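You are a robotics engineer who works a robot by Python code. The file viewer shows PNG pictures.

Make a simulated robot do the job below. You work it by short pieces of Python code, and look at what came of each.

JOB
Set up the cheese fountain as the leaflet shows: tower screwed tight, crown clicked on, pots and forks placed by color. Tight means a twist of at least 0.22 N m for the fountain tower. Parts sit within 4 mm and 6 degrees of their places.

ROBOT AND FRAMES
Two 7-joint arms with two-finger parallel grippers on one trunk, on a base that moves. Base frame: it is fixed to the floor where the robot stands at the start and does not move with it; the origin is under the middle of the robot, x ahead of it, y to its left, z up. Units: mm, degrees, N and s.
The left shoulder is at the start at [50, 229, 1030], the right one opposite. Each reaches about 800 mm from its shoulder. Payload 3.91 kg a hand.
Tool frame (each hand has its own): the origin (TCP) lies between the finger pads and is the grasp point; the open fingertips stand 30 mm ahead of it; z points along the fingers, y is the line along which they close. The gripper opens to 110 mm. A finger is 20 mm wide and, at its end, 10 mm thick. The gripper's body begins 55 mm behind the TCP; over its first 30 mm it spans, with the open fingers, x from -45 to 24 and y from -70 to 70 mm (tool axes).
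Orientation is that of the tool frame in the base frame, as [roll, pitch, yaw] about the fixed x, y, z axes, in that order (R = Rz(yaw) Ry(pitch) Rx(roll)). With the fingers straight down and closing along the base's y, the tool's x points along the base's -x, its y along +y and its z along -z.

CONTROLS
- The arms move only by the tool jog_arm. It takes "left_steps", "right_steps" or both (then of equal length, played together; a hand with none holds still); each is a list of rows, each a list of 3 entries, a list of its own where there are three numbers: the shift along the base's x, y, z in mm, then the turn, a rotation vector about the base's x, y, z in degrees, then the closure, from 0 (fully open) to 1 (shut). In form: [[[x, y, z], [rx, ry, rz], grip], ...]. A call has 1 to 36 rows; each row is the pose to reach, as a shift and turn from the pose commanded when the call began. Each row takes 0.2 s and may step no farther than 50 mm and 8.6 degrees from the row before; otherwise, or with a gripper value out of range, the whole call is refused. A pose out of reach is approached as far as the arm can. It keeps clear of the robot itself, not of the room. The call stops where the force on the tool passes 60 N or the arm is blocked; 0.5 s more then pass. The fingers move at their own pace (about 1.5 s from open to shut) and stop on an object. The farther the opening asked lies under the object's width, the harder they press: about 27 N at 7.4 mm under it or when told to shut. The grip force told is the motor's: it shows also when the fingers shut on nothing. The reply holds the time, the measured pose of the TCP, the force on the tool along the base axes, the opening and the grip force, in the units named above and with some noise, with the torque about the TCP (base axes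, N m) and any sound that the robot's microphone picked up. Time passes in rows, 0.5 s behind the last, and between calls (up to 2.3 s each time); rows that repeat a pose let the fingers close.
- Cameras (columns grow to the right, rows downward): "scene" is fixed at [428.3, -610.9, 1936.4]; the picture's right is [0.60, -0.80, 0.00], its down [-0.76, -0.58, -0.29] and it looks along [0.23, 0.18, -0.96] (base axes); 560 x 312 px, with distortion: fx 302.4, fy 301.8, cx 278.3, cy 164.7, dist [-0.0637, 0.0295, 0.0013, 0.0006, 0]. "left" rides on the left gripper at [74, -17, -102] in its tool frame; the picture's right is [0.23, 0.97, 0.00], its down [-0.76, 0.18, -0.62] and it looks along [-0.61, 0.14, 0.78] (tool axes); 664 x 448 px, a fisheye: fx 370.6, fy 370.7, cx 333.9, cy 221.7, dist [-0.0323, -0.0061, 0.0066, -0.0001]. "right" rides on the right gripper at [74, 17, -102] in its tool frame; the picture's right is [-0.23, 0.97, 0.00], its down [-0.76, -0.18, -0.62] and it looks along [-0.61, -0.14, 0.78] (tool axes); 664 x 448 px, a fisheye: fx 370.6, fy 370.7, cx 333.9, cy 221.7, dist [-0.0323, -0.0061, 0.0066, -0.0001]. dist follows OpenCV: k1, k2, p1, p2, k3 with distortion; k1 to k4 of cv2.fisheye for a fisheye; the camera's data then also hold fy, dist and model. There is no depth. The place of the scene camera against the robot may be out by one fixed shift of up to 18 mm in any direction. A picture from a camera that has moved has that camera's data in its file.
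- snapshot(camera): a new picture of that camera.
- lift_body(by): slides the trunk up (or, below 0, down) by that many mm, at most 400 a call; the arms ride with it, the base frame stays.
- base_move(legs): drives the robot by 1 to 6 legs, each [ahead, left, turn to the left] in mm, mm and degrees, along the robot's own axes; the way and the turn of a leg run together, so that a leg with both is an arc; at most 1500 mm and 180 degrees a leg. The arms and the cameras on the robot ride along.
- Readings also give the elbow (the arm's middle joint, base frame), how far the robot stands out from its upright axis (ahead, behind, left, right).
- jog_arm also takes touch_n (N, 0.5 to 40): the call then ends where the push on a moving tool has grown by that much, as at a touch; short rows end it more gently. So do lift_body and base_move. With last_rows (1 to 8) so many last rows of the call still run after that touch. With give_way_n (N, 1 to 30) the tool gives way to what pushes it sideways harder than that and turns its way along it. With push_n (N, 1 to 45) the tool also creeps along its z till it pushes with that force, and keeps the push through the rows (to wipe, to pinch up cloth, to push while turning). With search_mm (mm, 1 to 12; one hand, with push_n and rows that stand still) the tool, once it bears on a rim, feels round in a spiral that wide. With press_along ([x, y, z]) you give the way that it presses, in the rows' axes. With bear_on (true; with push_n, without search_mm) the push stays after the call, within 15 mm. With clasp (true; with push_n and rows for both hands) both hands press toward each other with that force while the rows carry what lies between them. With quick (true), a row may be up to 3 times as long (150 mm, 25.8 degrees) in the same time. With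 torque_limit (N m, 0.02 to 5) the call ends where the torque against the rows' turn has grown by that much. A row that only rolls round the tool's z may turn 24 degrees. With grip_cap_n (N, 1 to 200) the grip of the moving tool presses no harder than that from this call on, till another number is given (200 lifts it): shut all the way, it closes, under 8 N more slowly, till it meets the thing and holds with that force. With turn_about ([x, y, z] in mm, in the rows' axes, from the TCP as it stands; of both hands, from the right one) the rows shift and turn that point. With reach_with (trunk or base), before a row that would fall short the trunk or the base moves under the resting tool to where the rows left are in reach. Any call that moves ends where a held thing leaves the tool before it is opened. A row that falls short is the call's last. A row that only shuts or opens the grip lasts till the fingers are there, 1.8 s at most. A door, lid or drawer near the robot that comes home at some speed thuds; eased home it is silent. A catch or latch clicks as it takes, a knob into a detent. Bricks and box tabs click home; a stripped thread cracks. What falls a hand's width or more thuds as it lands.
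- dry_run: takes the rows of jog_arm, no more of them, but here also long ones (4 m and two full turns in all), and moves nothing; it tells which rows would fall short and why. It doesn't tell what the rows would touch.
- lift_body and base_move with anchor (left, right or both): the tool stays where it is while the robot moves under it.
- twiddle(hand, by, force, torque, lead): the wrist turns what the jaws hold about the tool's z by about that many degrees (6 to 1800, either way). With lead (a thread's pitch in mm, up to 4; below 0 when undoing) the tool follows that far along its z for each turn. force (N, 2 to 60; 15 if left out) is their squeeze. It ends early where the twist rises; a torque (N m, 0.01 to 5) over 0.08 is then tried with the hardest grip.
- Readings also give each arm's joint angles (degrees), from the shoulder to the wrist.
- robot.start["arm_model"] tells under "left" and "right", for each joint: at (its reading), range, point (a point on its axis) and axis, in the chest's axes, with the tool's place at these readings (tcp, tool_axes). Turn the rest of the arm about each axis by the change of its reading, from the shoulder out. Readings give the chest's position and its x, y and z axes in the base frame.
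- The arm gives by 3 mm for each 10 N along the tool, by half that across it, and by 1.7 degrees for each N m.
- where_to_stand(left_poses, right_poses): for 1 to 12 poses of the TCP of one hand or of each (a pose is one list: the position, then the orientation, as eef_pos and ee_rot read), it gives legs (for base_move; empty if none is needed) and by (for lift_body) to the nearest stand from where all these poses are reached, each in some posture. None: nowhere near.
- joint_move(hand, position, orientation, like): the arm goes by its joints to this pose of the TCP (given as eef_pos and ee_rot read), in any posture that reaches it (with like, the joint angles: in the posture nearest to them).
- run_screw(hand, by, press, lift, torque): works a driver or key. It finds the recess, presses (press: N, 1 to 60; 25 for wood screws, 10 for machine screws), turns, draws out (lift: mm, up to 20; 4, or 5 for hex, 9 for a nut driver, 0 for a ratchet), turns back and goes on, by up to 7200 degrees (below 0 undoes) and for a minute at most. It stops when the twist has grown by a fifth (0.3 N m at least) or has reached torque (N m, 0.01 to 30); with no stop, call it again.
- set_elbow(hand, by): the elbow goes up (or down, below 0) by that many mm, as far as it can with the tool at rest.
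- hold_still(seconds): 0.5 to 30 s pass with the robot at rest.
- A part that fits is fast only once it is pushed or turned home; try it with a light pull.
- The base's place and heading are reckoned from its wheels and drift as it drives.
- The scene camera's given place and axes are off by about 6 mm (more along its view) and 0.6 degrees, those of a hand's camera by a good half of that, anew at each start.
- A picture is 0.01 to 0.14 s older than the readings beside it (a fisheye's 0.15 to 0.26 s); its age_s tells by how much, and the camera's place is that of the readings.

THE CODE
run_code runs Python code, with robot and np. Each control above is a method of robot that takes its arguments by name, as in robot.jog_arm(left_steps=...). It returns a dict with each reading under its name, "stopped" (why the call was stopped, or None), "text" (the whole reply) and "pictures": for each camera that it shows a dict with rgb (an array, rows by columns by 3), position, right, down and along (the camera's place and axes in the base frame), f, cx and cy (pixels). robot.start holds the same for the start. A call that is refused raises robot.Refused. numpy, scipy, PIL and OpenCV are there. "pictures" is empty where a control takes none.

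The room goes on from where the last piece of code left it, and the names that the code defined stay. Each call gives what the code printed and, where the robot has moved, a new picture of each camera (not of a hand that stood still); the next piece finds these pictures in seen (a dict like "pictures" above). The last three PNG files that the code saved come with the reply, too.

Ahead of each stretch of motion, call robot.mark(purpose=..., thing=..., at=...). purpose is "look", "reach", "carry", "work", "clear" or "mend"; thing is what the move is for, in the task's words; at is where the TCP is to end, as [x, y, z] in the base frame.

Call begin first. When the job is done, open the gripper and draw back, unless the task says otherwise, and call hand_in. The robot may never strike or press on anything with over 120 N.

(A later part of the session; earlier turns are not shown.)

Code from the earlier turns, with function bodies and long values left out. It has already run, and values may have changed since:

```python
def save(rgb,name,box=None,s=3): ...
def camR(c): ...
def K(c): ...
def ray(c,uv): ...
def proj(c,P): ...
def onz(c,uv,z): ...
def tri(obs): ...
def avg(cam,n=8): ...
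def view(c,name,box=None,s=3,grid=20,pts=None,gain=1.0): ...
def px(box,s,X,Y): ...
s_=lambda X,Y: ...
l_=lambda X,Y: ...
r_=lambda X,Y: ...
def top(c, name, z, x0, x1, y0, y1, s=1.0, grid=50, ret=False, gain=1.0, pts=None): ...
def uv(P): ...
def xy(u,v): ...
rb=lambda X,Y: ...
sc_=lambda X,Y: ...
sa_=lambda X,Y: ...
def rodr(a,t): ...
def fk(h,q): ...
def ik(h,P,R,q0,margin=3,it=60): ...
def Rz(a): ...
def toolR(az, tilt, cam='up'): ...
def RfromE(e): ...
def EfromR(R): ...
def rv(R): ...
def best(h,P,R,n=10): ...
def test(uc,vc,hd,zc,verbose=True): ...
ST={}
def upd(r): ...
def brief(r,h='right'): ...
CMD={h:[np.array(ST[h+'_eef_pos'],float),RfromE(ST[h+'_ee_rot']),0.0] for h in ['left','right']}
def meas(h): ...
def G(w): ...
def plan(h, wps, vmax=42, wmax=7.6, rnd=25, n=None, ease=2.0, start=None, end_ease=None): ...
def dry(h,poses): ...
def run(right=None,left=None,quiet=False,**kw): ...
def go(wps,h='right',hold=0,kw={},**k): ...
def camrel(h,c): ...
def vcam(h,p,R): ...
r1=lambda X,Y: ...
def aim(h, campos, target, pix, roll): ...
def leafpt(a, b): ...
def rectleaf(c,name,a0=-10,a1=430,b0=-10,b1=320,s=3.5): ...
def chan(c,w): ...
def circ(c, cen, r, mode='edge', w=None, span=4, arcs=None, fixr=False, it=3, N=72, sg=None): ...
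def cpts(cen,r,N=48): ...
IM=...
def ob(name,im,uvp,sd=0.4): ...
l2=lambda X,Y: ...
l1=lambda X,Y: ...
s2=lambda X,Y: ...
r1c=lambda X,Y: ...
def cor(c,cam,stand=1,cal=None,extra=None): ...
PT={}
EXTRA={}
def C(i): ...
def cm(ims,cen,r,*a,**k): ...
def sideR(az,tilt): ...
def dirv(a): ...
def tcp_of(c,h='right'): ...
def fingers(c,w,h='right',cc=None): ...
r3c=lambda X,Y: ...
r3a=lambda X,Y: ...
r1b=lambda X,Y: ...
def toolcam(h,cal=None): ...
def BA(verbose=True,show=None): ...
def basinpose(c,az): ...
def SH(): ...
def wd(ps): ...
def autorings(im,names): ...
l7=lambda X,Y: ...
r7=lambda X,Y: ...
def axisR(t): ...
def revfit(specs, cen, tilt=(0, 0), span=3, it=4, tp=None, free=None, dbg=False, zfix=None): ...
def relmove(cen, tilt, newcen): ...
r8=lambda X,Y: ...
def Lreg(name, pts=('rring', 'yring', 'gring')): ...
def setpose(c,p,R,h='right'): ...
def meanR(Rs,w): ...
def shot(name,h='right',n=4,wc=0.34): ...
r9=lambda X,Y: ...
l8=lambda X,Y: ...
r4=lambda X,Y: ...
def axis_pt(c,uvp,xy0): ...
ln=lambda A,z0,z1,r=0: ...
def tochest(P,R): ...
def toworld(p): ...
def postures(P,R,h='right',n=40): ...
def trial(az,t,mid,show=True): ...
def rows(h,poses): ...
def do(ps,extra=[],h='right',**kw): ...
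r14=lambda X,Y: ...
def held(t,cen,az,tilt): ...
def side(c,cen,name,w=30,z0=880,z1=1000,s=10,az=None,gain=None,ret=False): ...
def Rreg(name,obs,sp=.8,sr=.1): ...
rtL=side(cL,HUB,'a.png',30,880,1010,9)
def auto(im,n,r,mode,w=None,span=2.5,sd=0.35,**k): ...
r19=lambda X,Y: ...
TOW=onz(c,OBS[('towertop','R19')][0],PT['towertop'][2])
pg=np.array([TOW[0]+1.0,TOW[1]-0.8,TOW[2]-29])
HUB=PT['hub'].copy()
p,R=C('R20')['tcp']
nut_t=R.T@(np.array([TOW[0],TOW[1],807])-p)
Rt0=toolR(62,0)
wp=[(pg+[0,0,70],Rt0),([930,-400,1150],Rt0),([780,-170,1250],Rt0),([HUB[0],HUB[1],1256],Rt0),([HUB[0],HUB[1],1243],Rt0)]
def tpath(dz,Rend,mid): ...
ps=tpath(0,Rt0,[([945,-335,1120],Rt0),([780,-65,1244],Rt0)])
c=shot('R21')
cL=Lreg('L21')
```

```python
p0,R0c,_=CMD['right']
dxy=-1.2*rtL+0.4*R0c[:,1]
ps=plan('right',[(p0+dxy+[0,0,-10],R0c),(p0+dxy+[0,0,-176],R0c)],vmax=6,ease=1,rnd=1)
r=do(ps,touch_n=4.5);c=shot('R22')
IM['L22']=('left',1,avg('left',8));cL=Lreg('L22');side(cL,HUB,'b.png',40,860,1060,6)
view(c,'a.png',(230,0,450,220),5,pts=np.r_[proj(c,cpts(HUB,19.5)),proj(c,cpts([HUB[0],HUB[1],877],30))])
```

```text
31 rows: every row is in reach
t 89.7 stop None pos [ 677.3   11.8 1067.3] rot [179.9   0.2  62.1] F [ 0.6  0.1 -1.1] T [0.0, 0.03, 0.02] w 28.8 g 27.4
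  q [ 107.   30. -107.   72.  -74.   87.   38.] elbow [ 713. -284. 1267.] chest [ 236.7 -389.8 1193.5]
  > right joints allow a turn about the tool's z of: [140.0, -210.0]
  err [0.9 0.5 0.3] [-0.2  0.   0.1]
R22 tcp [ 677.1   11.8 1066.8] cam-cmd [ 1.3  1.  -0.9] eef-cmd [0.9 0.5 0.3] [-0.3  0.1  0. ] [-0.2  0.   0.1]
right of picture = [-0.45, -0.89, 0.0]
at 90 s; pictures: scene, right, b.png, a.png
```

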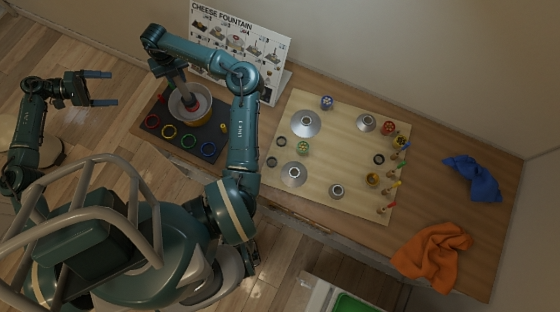

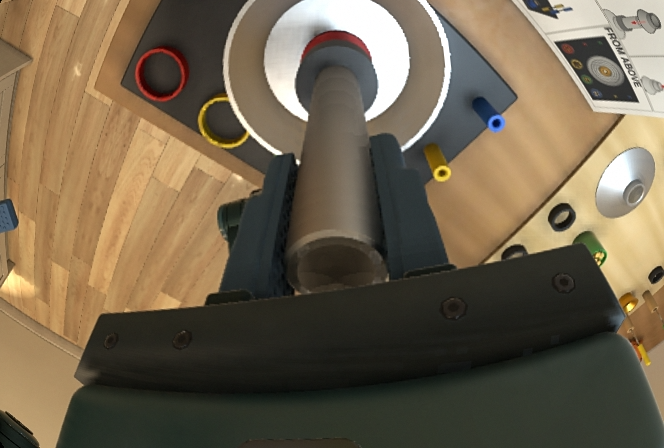

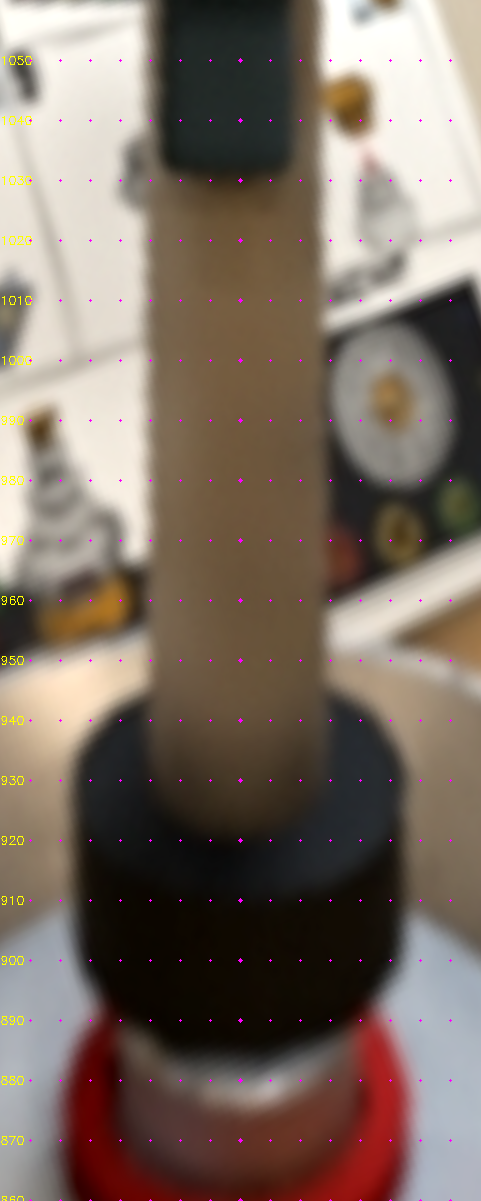

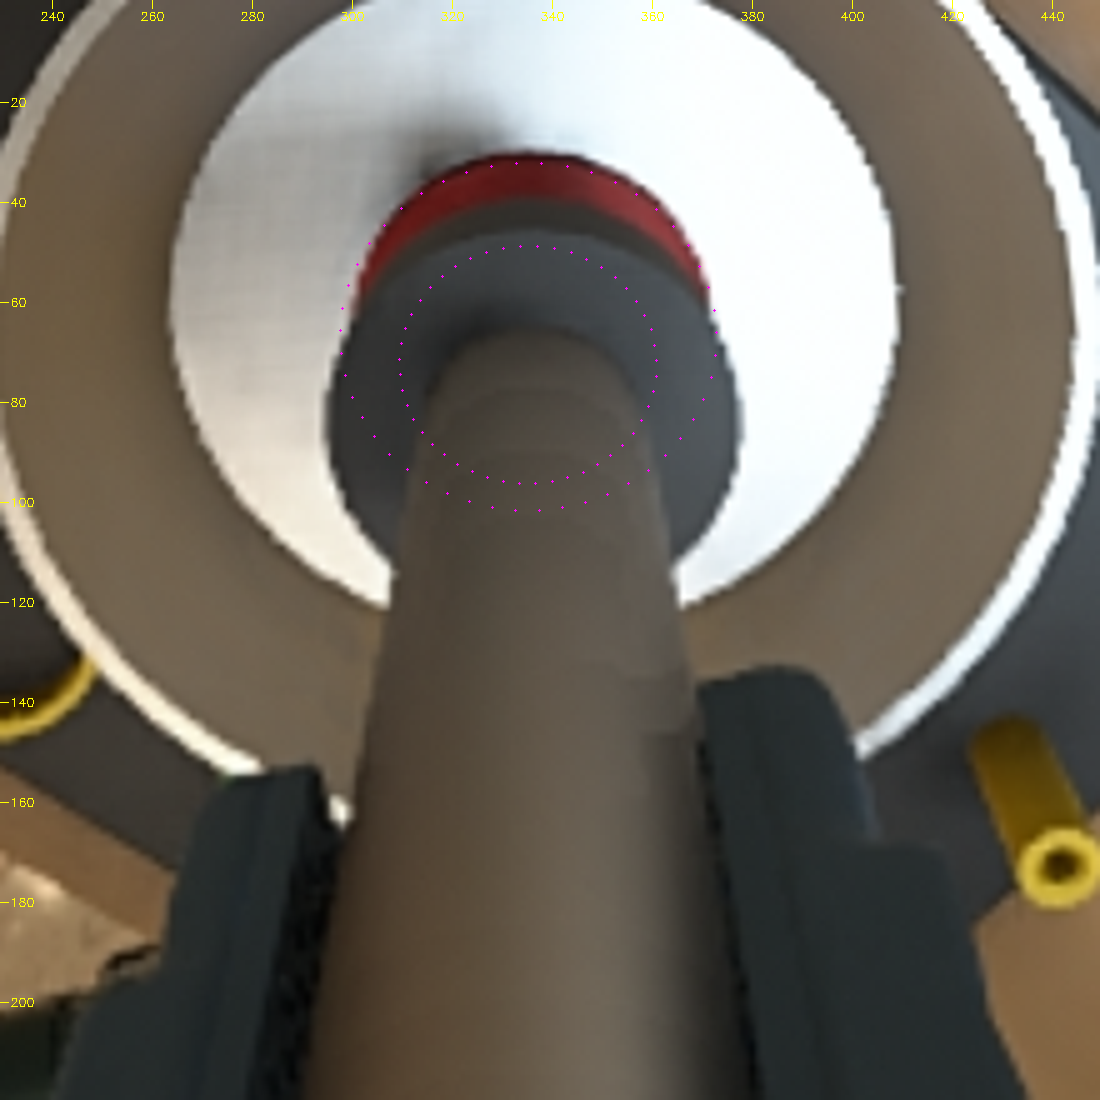

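```python
p0,R0c,_=CMD['right']
dxy=-0.4*R0c[:,1]
ps=plan('right',[(p0+dxy+[0,0,-4],R0c),(p0+dxy+[0,0,-28],R0c)],vmax=2.5,ease=1,rnd=1)
r=run(right=ps,touch_n=4.5);c=shot('R23',wc=0);print('nut bottom',c['tcp'][0][2]-165.2)
IM['L23']=('left',1,avg('left',8));cL=Lreg('L23');side(cL,HUB,'b.png',40,840,1000,6)
```

```text
t 92.0 stop stopped in row 9 (right hand): the force on the tool changed by as much as was asked; the commanded pose now lies on the row's line, as far along as the tool got pos [ 676.5   11.4 1050.3] rot [179.8   0.3  62.1] F [ 1.9 -3.9 -0.8] T [0.22, 0.01, 0.04] w 28.7 g 26.7
  q [ 105.   31. -107.   73.  -74.   85.   39.] elbow [ 712. -283. 1263.] chest [ 236.9 -390.2 1193.5]
  > right joints allow a turn about the tool's z of: [140.0, -210.0]
  > stopped in row 9 (right hand): the force on the tool changed by as much as was asked; the commanded pose now lies on the row's line, as far along as the tool got
  err [ 0.5 -0.1 11.3] [-0.4 -0.   0.1]
R23 tcp [ 676.1   10.6 1049.9] cam-cmd [-0.7 -1.6 -0.8] eef-cmd [0. 0. 0.] [ 0.   0.2 -0.1] [0. 0. 0.]
nut bottom 884.7103835369019
right of picture = [-0.45, -0.89, 0.0]
at 92 s; pictures: scene, right, b.png
```

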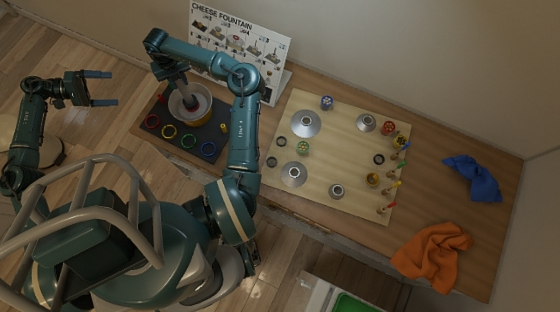

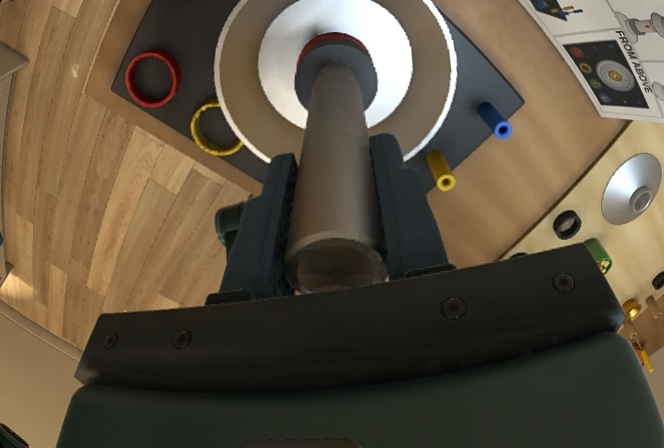

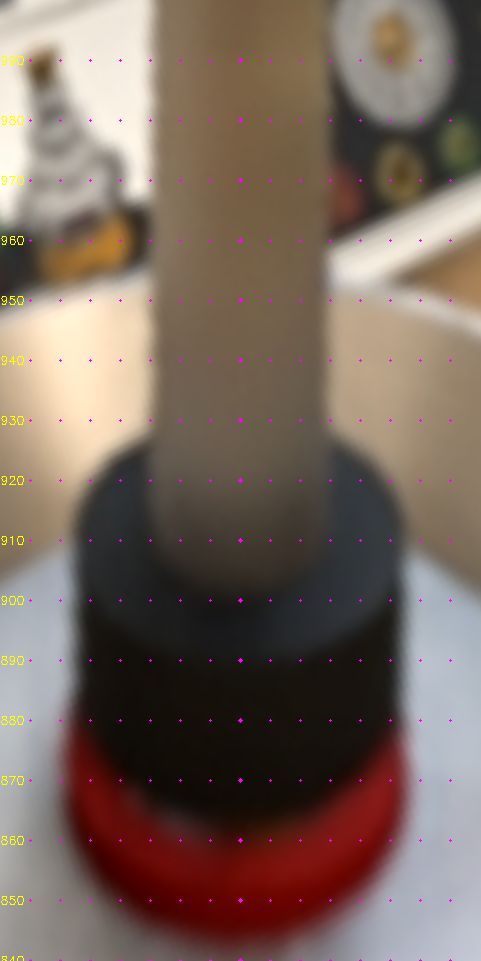

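```python
robot.mark(purpose='work',thing='fountain tower',at=[HUB[0],HUB[1],1043])
r=upd(robot.twiddle(hand='right',by=1200,force=20,torque=0.32,lead=3));brief(r)
CMD['right']=[*meas('right'),G(ST['right_width'])]
c=shot('R24',wc=0)
IM['L24']=('left',1,avg('left',8));cL=Lreg('L24');side(cL,HUB,'b.png',40,840,1100,5)
```

```text
t 155.9 stop the twist at the wrist rose to the torque asked for pos [ 676.5   10.5 1041.8] rot [-180.     0.7   85.3] F [-0.7  0.   0. ] T [0.0, -0.01, 0.01] w 45.0 g 0.1
  q [ 91.  32. -85.  73. -90.  96.  18.] elbow [ 719. -282. 1201.] chest [ 236.6 -389.9 1193.5]
  > fingers rolled: 754.0
  > strokes: 8
  > stopped: the twist at the wrist rose to the torque asked for
R24 tcp [ 676.3   10.2 1041.7] cam-cmd [-0.5 -0.6 -0.3] eef-cmd [0. 0. 0.] [ 0.1 -0.1 -0.1] [0. 0. 0.]
right of picture = [-0.45, -0.89, 0.0]
at 156 s; pictures: scene, right, b.png
```

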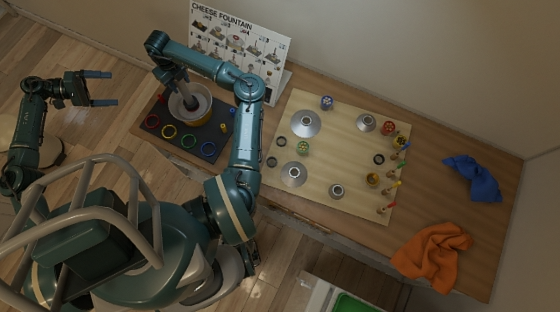

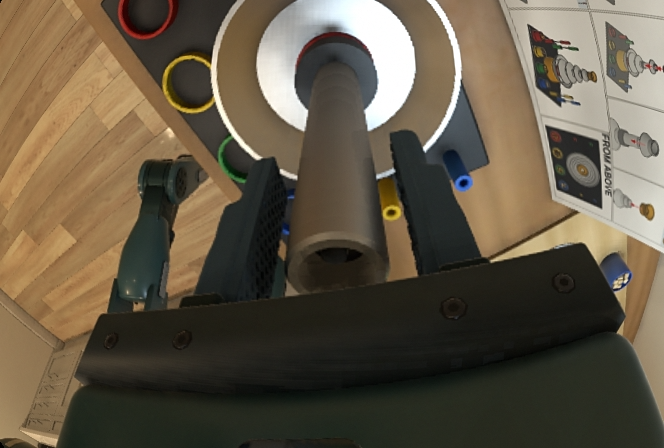

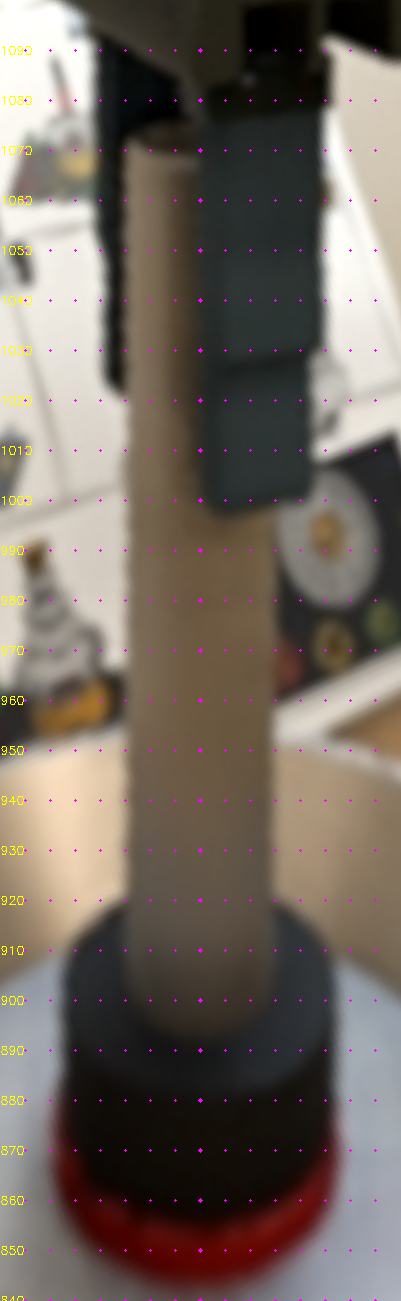

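```python
p0,R0c,_=CMD['right']
r=run(right=[(p0,R0c,1.0),(p0,R0c,1.0)],grip_cap_n=200)
T0=np.array(r['right_ft_torque'])
ps=[(p0,R0c@Rz(a),1.0) for a in np.arange(0.5,9.1,0.5)]
r=run(right=ps,torque_limit=0.27)
print('turned',rv(R0c.T@meas('right')[1]))
```

```text
t 156.9 stop None pos [ 676.7   10.5 1041.8] rot [-180.     0.7   85.3] F [ 0.3  0.3 -0.5] T [-0.01, 0.04, 0.02] w 28.6 g 26.8
  q [ 91.  32. -85.  73. -90.  96.  18.] elbow [ 719. -282. 1201.] chest [ 236.6 -389.9 1193.5]
  > right joints allow a turn about the tool's z of: [150.0, -190.0]
  err [0.2 0.  0. ] [0. 0. 0.]
t 157.9 stop stopped in row 3 (right hand): the torque grew by the amount asked; the commanded pose is now the measured one pos [ 676.7   10.5 1041.8] rot [180.    0.6  85.1] F [-0.4  0.1 -0.1] T [0.03, 0.02, -0.01] w 28.7 g 27.0
  q [ 91.  32. -85.  73. -90.  96.  18.] elbow [ 719. -282. 1201.] chest [ 236.6 -389.9 1193.5]
  > right joints allow a turn about the tool's z of: [150.0, -190.0]
  > stopped in row 3 (right hand): the torque grew by the amount asked; the commanded pose is now the measured one
  err [0.2 0.  0. ] [0.1 0.1 8.8]
turned [0.  0.1 0.2]
at 158 s; pictures: scene, right
```

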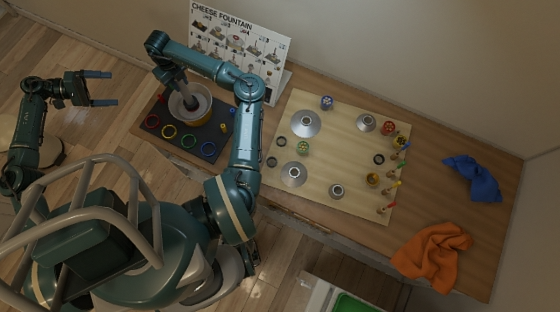

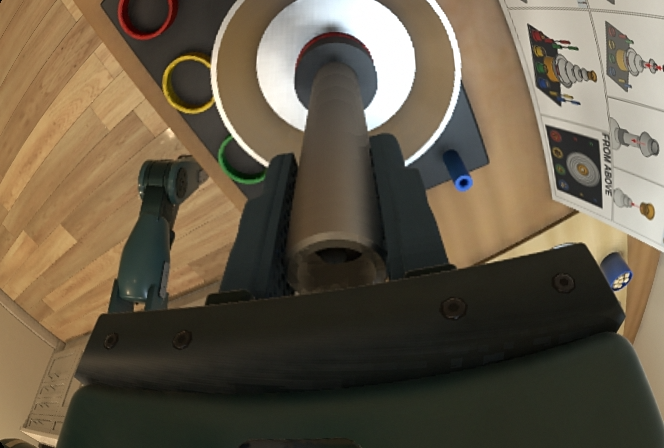

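```python
def facing(c,P,half=70):
    a=np.degrees(np.arctan2(c['position'][1]-P[1],c['position'][0]-P[0]));return [(a-half,a+half)],[(a+180-half,a+180+half)]
EXTRA['R20']=EXTRA['R19'].copy()
for n,ims,rr in [('bigtop',['R20','R19'],62),('medtop',['R19','R20'],52),('smalltop',['R19','R20'],41)]:
    sp=[];fr={'hc':[],'hr':[],'rr':[]}
    for i in ims:
        c=C(i);near,far=facing(c,PT[n],60)
        sp.append((c,0,18.3,'ridge',None,None if n!='smalltop' else facing(c,PT[n],90)[0]));fr['hc'].append((len(sp),'h'));sp.append((c,-13,20.2,'edge',None,near));fr['hr'].append((len(sp),'h'));fr['rr'].append((len(sp),'r'));sp.append((c,-28,rr,'edge',None,facing(c,PT[n],120)[0]))
    print(n,PT[n]);x,e=revfit(sp,PT[n],span=2.5,tp=0.01,zfix=0.02,free=fr)
c=C('R3');P=PT['smalltop'];view(c,'a.png',(495,0,570,90),12,pts=np.concatenate([proj(c,cpts(P+[0,0,h],r)) for h,r in[(0,20),(0,16.5),(-13,20),(-28,41)]]))
c=C('R20');P=PT['bigtop'];view(c,'b.png',(70,20,230,180),7,pts=np.concatenate([proj(c,cpts(P+[0,0,h],r)) for h,r in[(0,20),(0,16.5),(-13,20),(-29,16.5),(-28,62)]]))
c=C('R10');P=PT['crown'];view(c,'c.png',(500,110,664,260),7,pts=np.concatenate([proj(c,cpts(P+[0,0,h],r)) for h,r in[(0,25),(-27,20)]]))
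```

```text
bigtop [ 910.8 -380.1  836.2]
fit [ 909.8 -380.7  836.2] tilt [-0.  0.] {'hc': np.float64(2.72), 'hr': np.float64(2.31), 'rr': np.float64(2.38)} res [(90, 0.35), (30, 0.21), (60, 0.32), (90, 0.65), (27, 0.59), (60, 0.48)]
medtop [ 707.2 -469.9  836.2]
fit [ 706.5 -470.1  836.2] tilt [-0. -0.] {'hc': np.float64(3.05), 'hr': np.float64(0.94), 'rr': np.float64(1.57)} res [(90, 0.21), (30, 0.48), (55, 0.44), (86, 1.0), (30, 0.72), (53, 0.78)]
smalltop [1065.5 -576.5  836.2]
fit [1065.4 -577.4  836.2] tilt [0. 0.] {'hc': np.float64(4.14), 'hr': np.float64(3.61), 'rr': np.float64(1.06)} res [(43, 0.29), (27, 0.8), (60, 0.3), (45, 0.81), (30, 0.2), (56, 0.3)]
at 158 s; pictures: a.png, b.png, c.png
```

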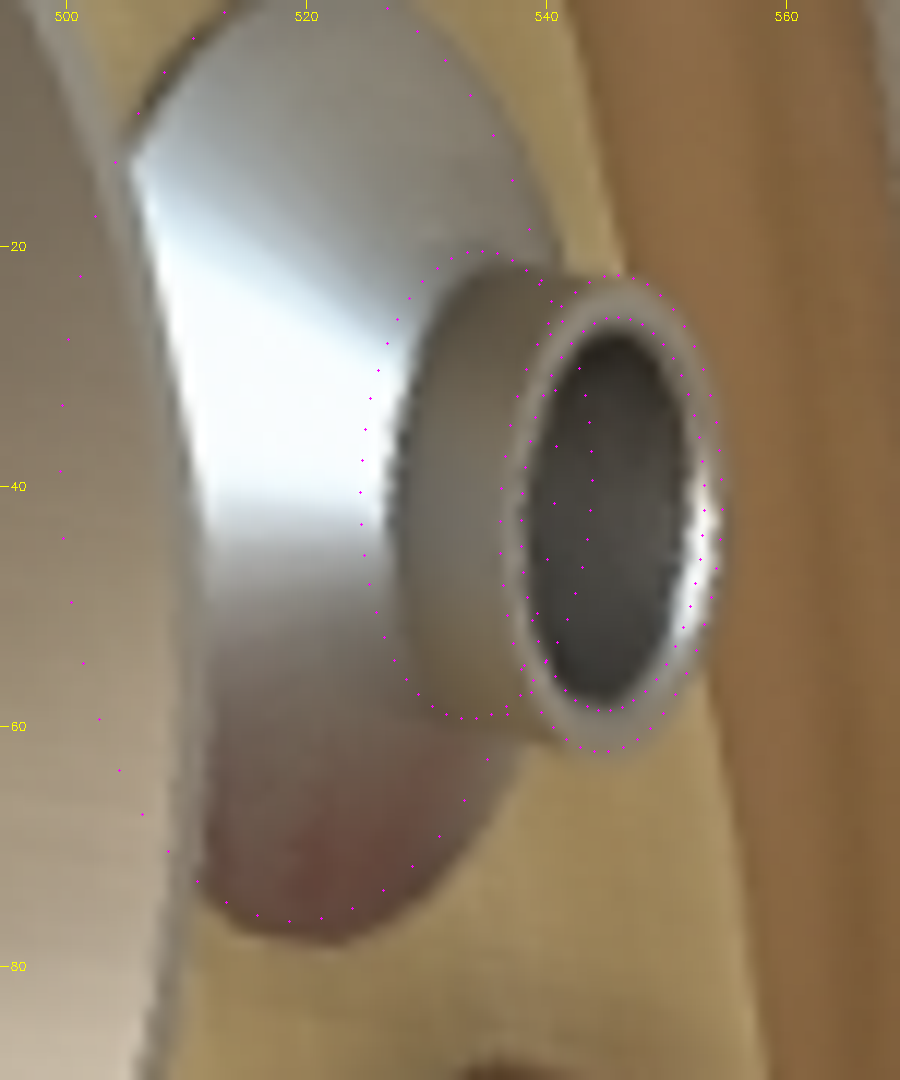

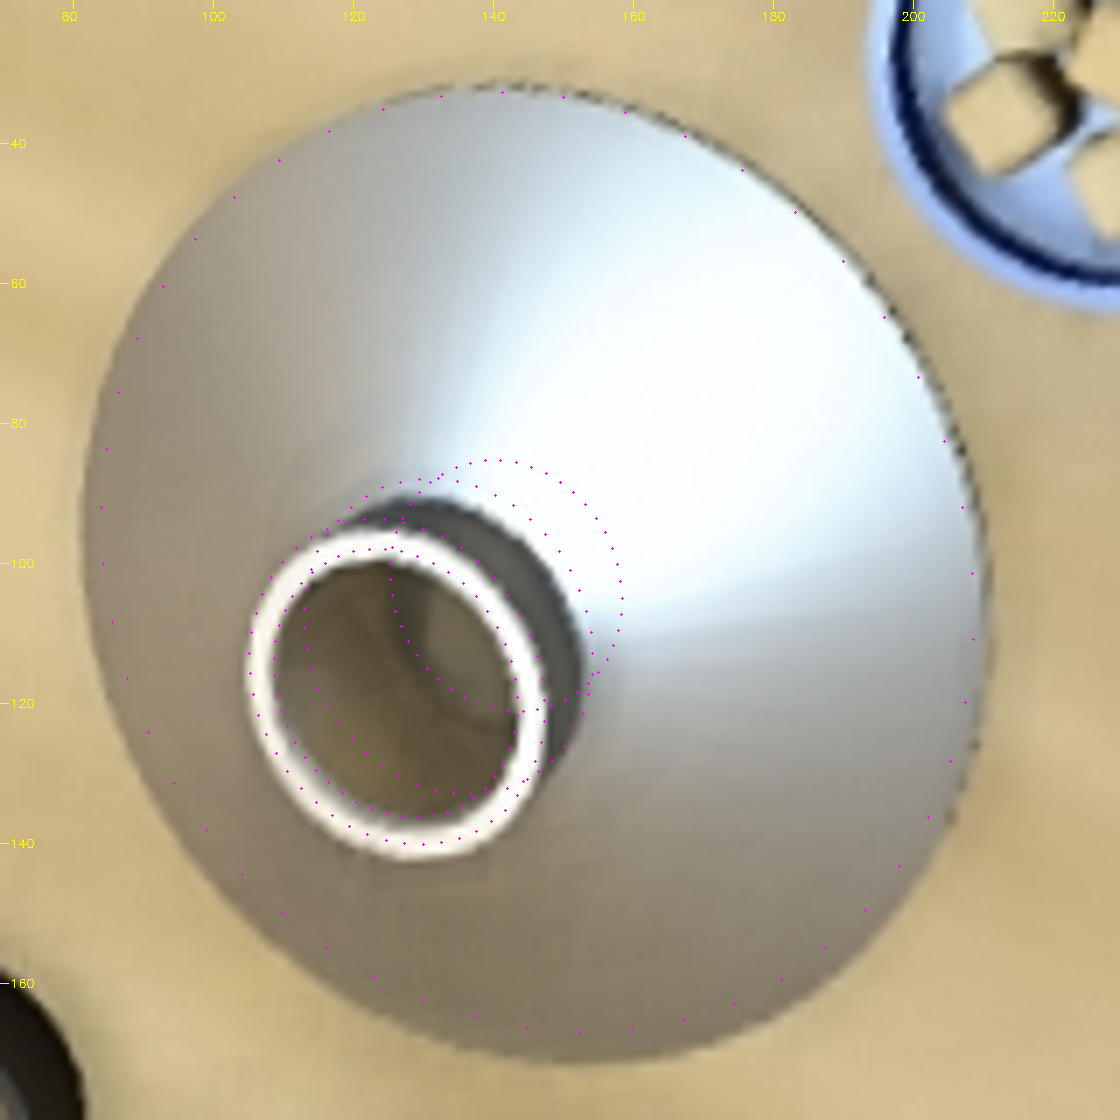

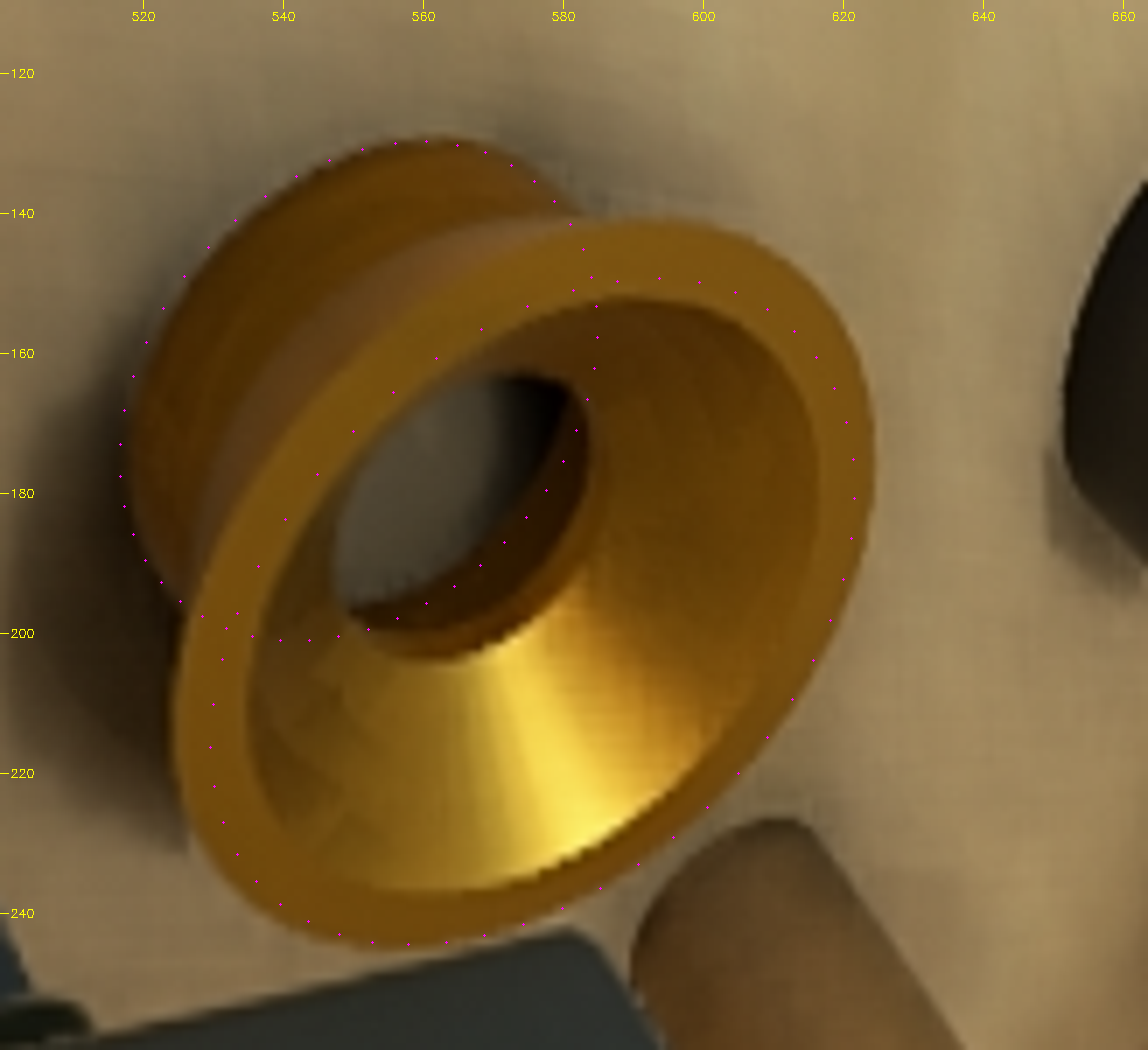

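```python
def grip_pose(P,zc,az,t,f=3):
    R=toolR(az,t);corner=30.5*R[:,2]-9.6*R[:,0]
    return np.array([P[0],P[1],zc])+f*dirv(az)-corner,R
p0,R0c,_=CMD['right']
robot.mark(purpose='clear',thing='fountain tower',at=[float(a) for a in p0+[0,0,80]])
run(right=[(p0,R0c,G(48))],quiet=True)
pg,Rg=grip_pose(PT['bigtop'],827,100,60);pre=pg-55*Rg[:,2];print(pg,pre)
ps=plan('right',[(p0+[0,0,85],R0c,G(52)),([745,-170,1120],toolR(90,20),G(58)),([880,-420,990],toolR(100,50),G(62)),(pre-25*Rg[:,2]+[0,0,10],Rg,G(62)),(pre,Rg,G(62))],vmax=40,rnd=18,ease=3);print(wd(ps))
robot.mark(purpose='reach',thing='large tier',at=[float(a) for a in pg])
r=do(ps,[(pg,Rg,G(62))]);c=shot('R25')
P=PT['bigtop'];view(c,'a.png',(180,20,500,280),4.5,pts=np.concatenate([proj(c,cpts(P+[0,0,h],r)) for h,r in[(0,20),(0,16.5),(-10,20),(-26,64)]]))
IM['L25']=('left',1,avg('left',8));cL=Lreg('L25');side(cL,HUB,'b.png',40,840,1100,5)
```

```text
[ 914.  -398.5  850.6] [ 922.3 -445.4  878.1]
[516, 518, 522, 513, 480, 445, 415, 388, 369, 358, 354, 358, 369, 387, 410, 438, 469, 500, 533, 553, 557, 557]
23 rows: every row is in reach
t 163.3 stop None pos [ 921.8 -446.   878.3] rot [179.6 -60.1 100.7] F [-0.5  0.3 -0.4] T [-0.03, 0.0, -0.02] w 62.0 g 0.1
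  q [ 139.  117. -148.   56.  -38.   77. -107.] elbow [ 674. -654. 1081.] chest [ 238.5 -389.5 1194.5]
  > right joints allow a turn about the tool's z of: [270.0, -70.0]
  err [-0.5 -0.6  0.2] [ 0.1 -0.2  0.4]
R25 tcp [ 922.2 -445.5  877.8] cam-cmd [ 0.1  0.3 -1.1] eef-cmd [-0.5 -0.6  0.2] [ 0.2 -0.3  0. ] [ 0.1 -0.2  0.4]
right of picture = [-0.45, -0.89, 0.0]
at 163 s; pictures: scene, right, a.png, b.png
```

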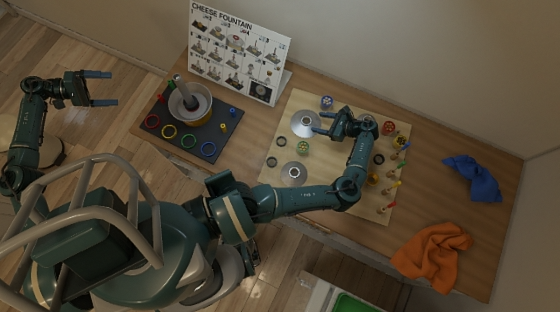

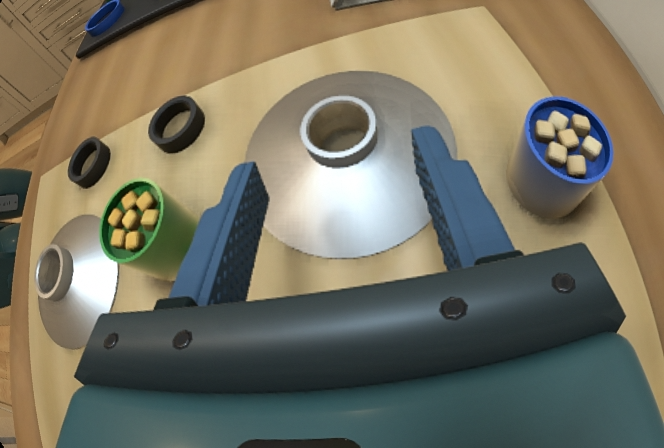

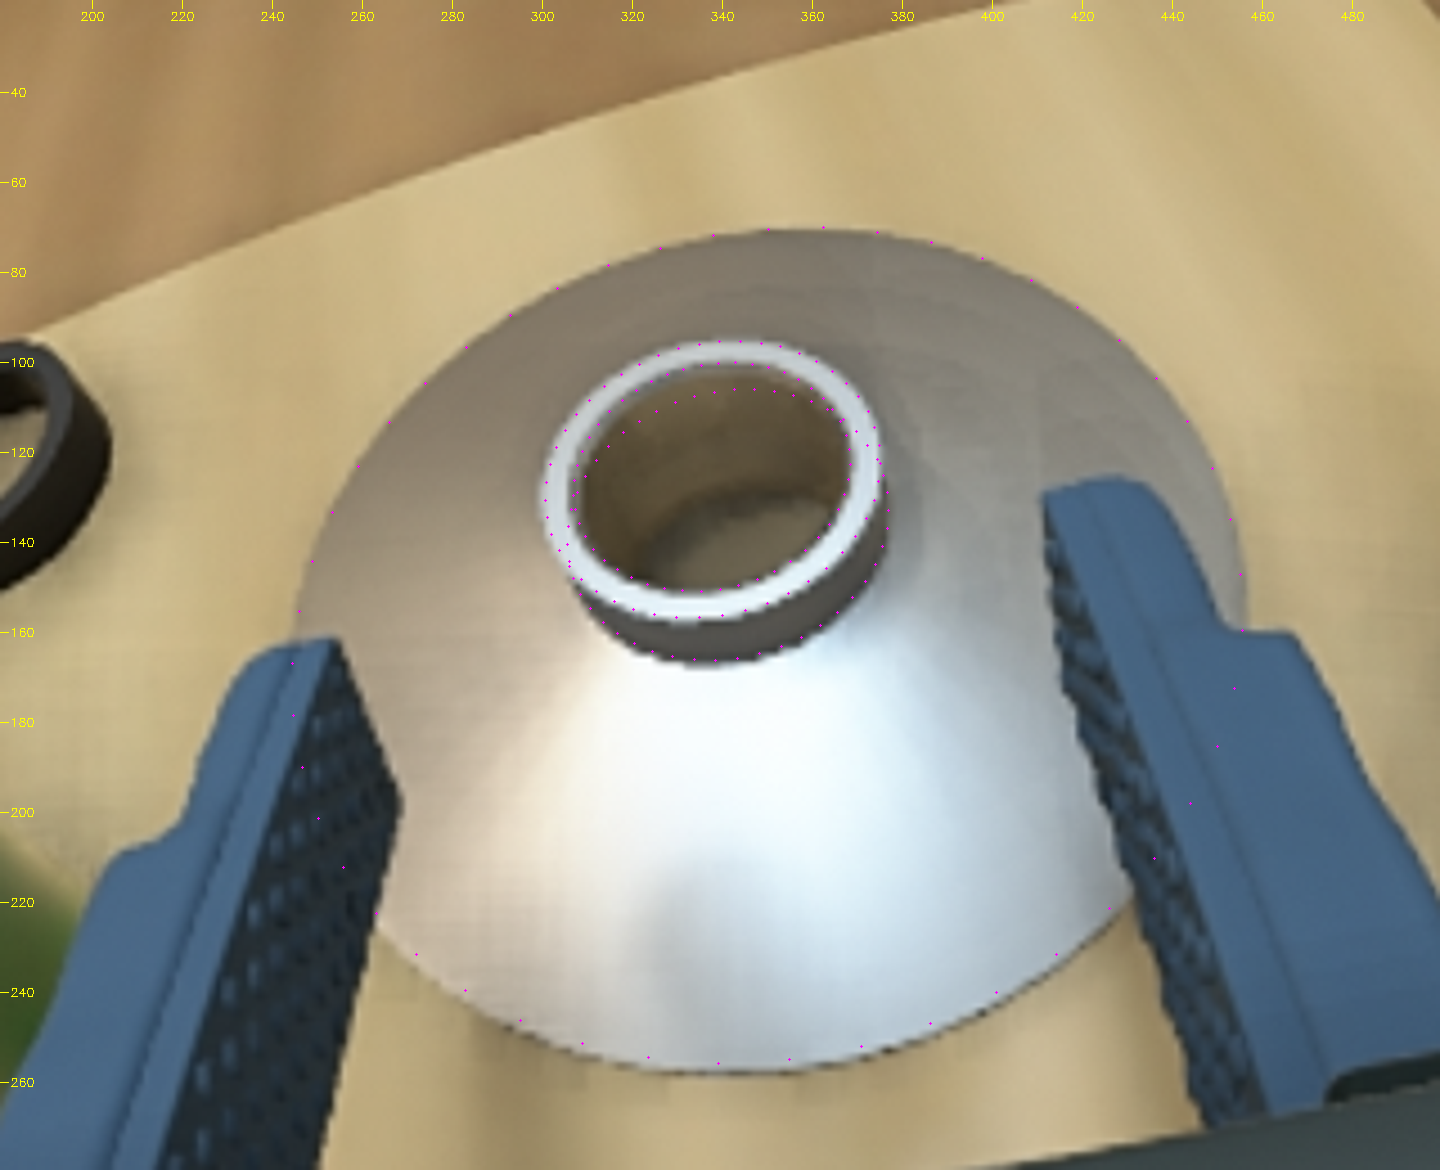

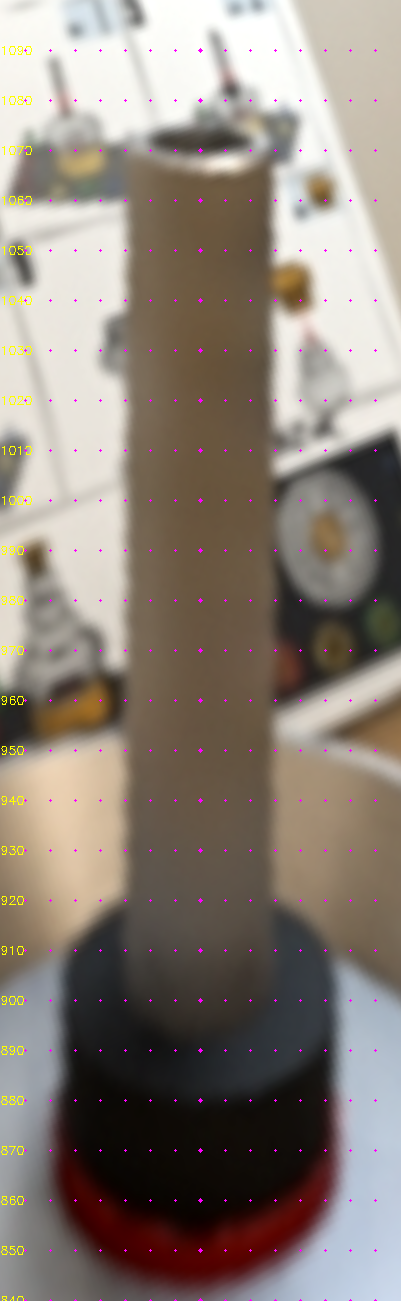

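```python
def grasp(pg,Rg,wopen,wfinal=None,vmax=11,**kw):
    ps=plan('right',[(pg,Rg,G(wopen))],vmax=vmax,ease=2,end_ease=3)
    g=1.0 if wfinal is None else G(wfinal)
    ps+=[(pg,Rg,G(wopen)),(pg,Rg,G(wopen)),(pg,Rg,g),(pg,Rg,g)]
    return do(ps,**kw)
auto('R25','bigtop',18.4,'ridge',span=2.5);
for n in ['bpot','gpot']:
    f=circ(C('R25'),PT[n],22.3,'edge',None,span=1.5);print(n,f['cen']-PT[n],f['r'],f['res'])
r=grasp(pg+[0,0,0.3],Rg,54);c=shot('R26')
P=PT['bigtop'];view(c,'a.png',(200,60,500,300),4.5,pts=np.concatenate([proj(c,cpts(P+[0,0,h],r)) for h,r in[(0,20),(0,16.5),(-10,20),(-26,64)]]))
```

```text
R25 bigtop d [ 0.1 -0.1] r 18.77 res 0.26 n 72
bpot [0.7 0.6 0. ] 22.418164443542064 0.06989044004412648
gpot [-2.3 -0.5  0. ] 23.31714649411891 0.2652415932052996
12 rows: every row is in reach
t 166.4 stop None pos [ 914.5 -398.8  852.1] rot [-179.8  -59.9  100. ] F [0.6 0.  0.1] T [0.0, -0.05, 0.04] w 38.5 g 26.8
  q [ 155.  126. -147.   59.  -58.   77.  -99.] elbow [ 662. -629. 1030.] chest [ 238.5 -389.6 1194.3]
  > right joints allow a turn about the tool's z of: [270.0, -70.0]
  err [ 0.5 -0.3  1.2] [-0.1  0.1  0.2]
R26 tcp [ 914.5 -398.7  851.7] cam-cmd [ 0.9 -0.3  1.2] eef-cmd [ 0.5 -0.3  1.2] [-0.2  0.1  0. ] [-0.1  0.1  0.2]
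at 166 s; pictures: scene, right, a.png
```

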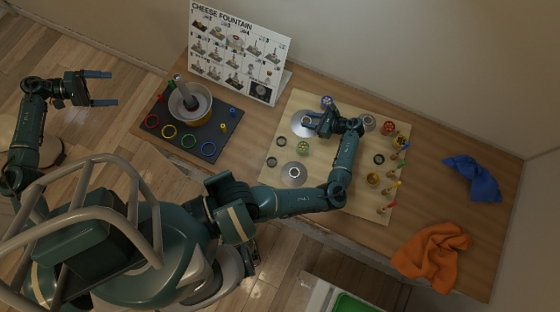

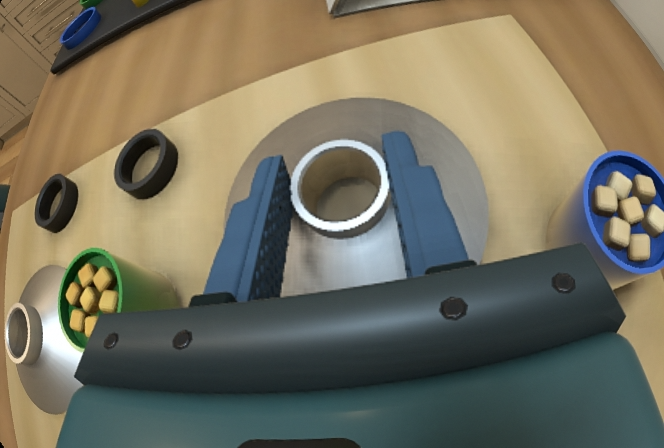

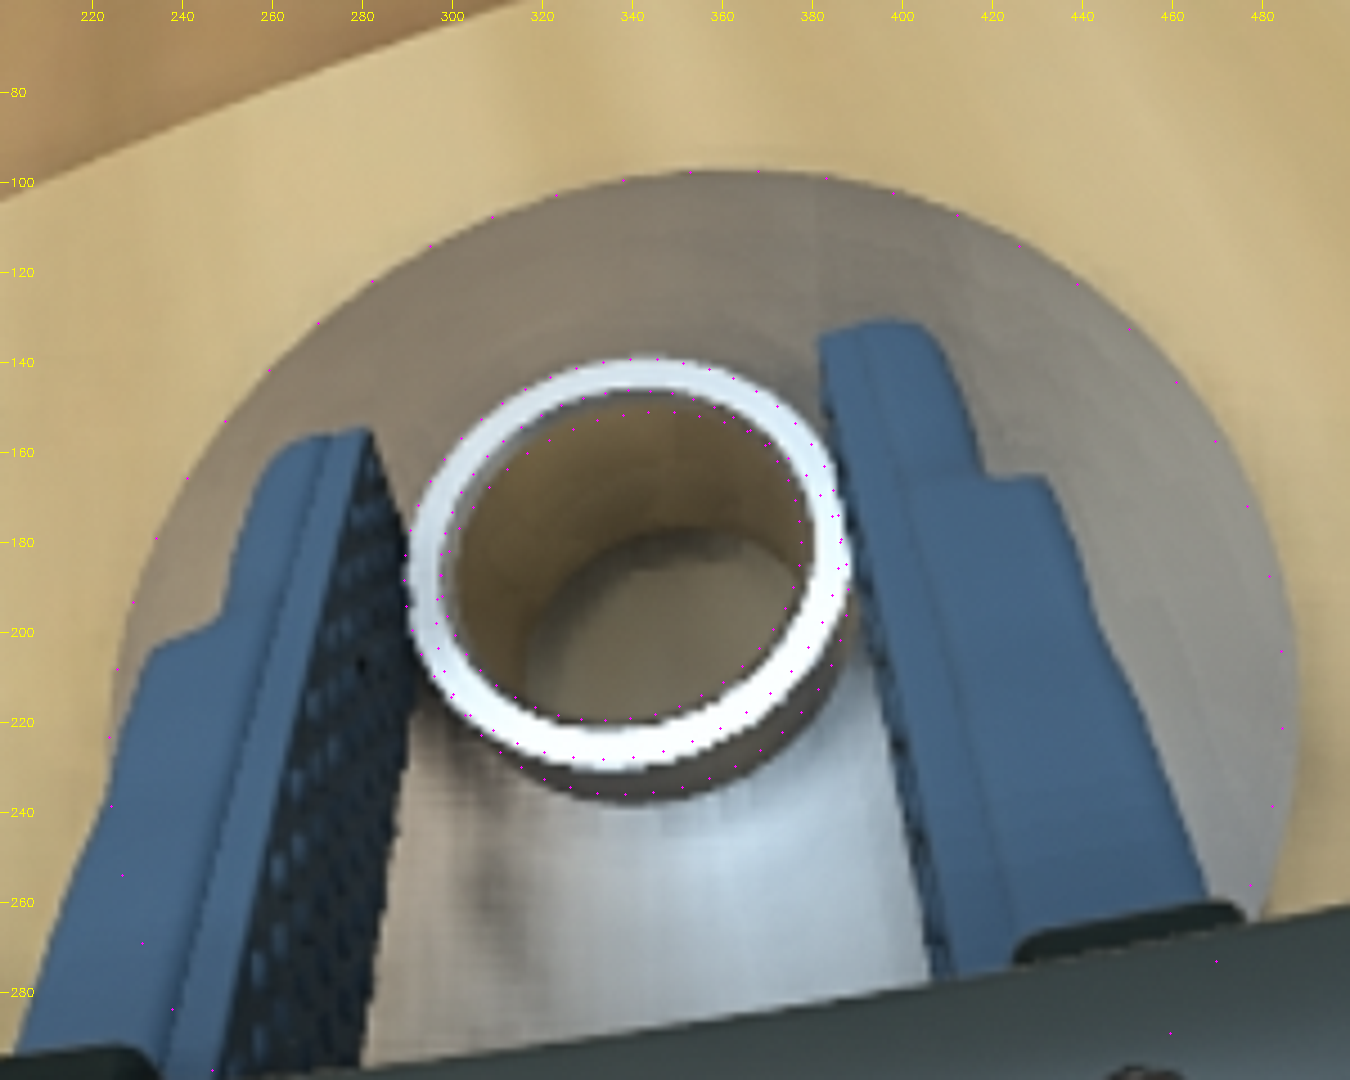

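```python
HUB=PT['hub'].copy();TOP=1071.5
def tierspec(c,P,rr,far=True):
    a=np.degrees(np.arctan2(c['position'][1]-P[1],c['position'][0]-P[0]))
    return a
def fit_tier(c,P,rr,az,cL=None,tp=None,free=None,span=2.5,it=4,tilt=(0,0)):
    sp=[(c,0,20.3,'in',None,[(az-65,az+65),(az+115,az+245)]),(c,0,16.8,'out',None,None),(c,-26,rr,'edge',None,[(az-70,az+70)]),(c,-29,16.3,'edge',None,[(az-40,az+50)])]
    if cL is not None: sp+=[(cL,-28,rr,'edge',None,[(153-75,153+75)])]
    return revfit(sp[:3]+sp[4:],P,tilt,span=span,tp=tp,free=free,it=it)
c=C('R26');x,e=fit_tier(c,PT['bigtop'],64.5,100,tp=0.01,free={'rr':[(2,'r')],'ri':[(1,'r')]})
p,R=c['tcp'];top_t=R.T@(x[:3]-p);print(top_t)
t0=CMD['right'][0]+Rg@top_t
wp=[held(top_t,t0+[0,0,75],100,60),held(top_t,[850,-290,1020],92,60),held(top_t,[755,-110,1128],80,60),held(top_t,[HUB[0],HUB[1],1128],72,60),held(top_t,[HUB[0],HUB[1],TOP+29+10],72,60)]
ps=plan('right',wp,vmax=36,rnd=16,ease=3);print(wd(ps))
robot.mark(purpose='carry',thing='large tier',at=[float(a) for a in held(top_t,[HUB[0],HUB[1],932],72,60)[0]])
r=do(ps,[held(top_t,[HUB[0],HUB[1],930],72,60)+(1,)]);c=shot('R27')
IM['L27']=('left',1,avg('left',8));cL=Lreg('L27');side(cL,HUB,'b.png',75,1020,1140,8)
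view(c,'a.png',(130,0,560,330),3.5,pts=np.r_[proj(c,cpts([HUB[0],HUB[1],TOP],15)),proj(c,cpts([HUB[0],HUB[1],TOP],11))])
```

```text
fit [ 911.6 -381.   837.2] tilt [-0. -0.] {'rr': np.float64(-0.21), 'ri': np.float64(0.18)} res [(66, 0.24), (90, 0.15), (35, 0.25)]
[-3.5  0.3 22.7]
[547, 539, 527, 508, 480, 452, 425, 400, 377, 357, 340, 326, 316, 311, 308, 307, 311, 320, 328, 330, 331]
22 rows: right hand would fall short: row 22 (row 22: joint 5 at its end (1 is at the shoulder); short by 40.0 mm and 0.0 degrees; another posture of the arm reaches the last pose; with reach_with the robot looks for a place from which the rows are in reach)
Traceback (most recent call last):
  File "code64", line 16, in <module>
    r=do(ps,[held(top_t,[HUB[0],HUB[1],930],72,60)+(1,)]);c=shot('R27')
  File "code43", line 15, in do
    if 'every row' not in d['text']: raise RuntimeError('not in reach')
                                     ^^^^^^^^^^^^^^^^^^^^^^^^^^^^^^^^^^
RuntimeError: not in reach
at 166 s; pictures: scene
```

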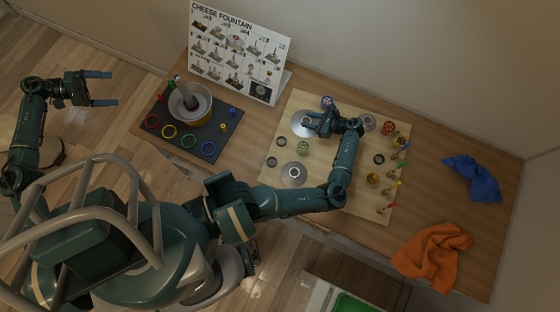

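```python
def tierpath(az,mid=None):
    wp=[held(top_t,t0+[0,0,75],100,60),held(top_t,[850,-290,1020],100+(az-100)*0.3,60),held(top_t,[755,-110,1128],100+(az-100)*0.75,60),held(top_t,[HUB[0],HUB[1],1128],az,60),held(top_t,[HUB[0],HUB[1],TOP+29+10],az,60)]
    return plan('right',wp,vmax=36,rnd=16,ease=3)
for az in [40,55,90,105,120,135]:
    ps=tierpath(az);print(az,end=' ');dry('right',ps+[held(top_t,[HUB[0],HUB[1],zz],az,60)+(1,) for zz in range(1100,919,-20)])
postures(*held(top_t,[HUB[0],HUB[1],930],72,60),n=20)
```

```text
40 31 rows: every row is in reach
55 31 rows: every row is in reach
90 31 rows: every row is in reach
105 31 rows: every row is in reach
120 31 rows: every row is in reach
135 31 rows: every row is in reach
[  9.  -2.   1. 114.   9. -64. 169.] [ 489. -390.  891.]
[  35.   49.  -52.  114.   10.  -53. -124.] [ 723. -444. 1024.]
[  37.   50.  -56.  114.   10.  -53. -122.] [ 729. -443. 1033.]
[  50.   54.  -72.  114.    9.  -51. -110.] [ 749. -432. 1073.]
[  60.   55.  -84.  114.    7.  -50. -103.] [ 758. -423. 1099.]
[  61.   55.  -85.  114.    7.  -50. -102.] [ 758. -422. 1101.]
[  74.   55. -100.  114.    6.  -49.  -92.] [ 765. -407. 1136.]
[  79.   54. -108.  114.    5.  -49.  -87.] [ 767. -399. 1152.]
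[  82.   54. -110.  114.    4.  -49.  -86.] [ 767. -396. 1158.]
[  82.   54. -110.  114.    4.  -49.  -85.] [ 767. -396. 1159.]
[ 104.   43. -140.  114.   -1.  -48.  -60.] [ 751. -346. 1238.]
[ 107.   41. -144.  114.   -1.  -48.  -56.] [ 746. -337. 1248.]
[ 108.   39. -146.  114.   -2.  -48.  -54.] [ 743. -332. 1255.]
at 166 s; pictures: scene
```

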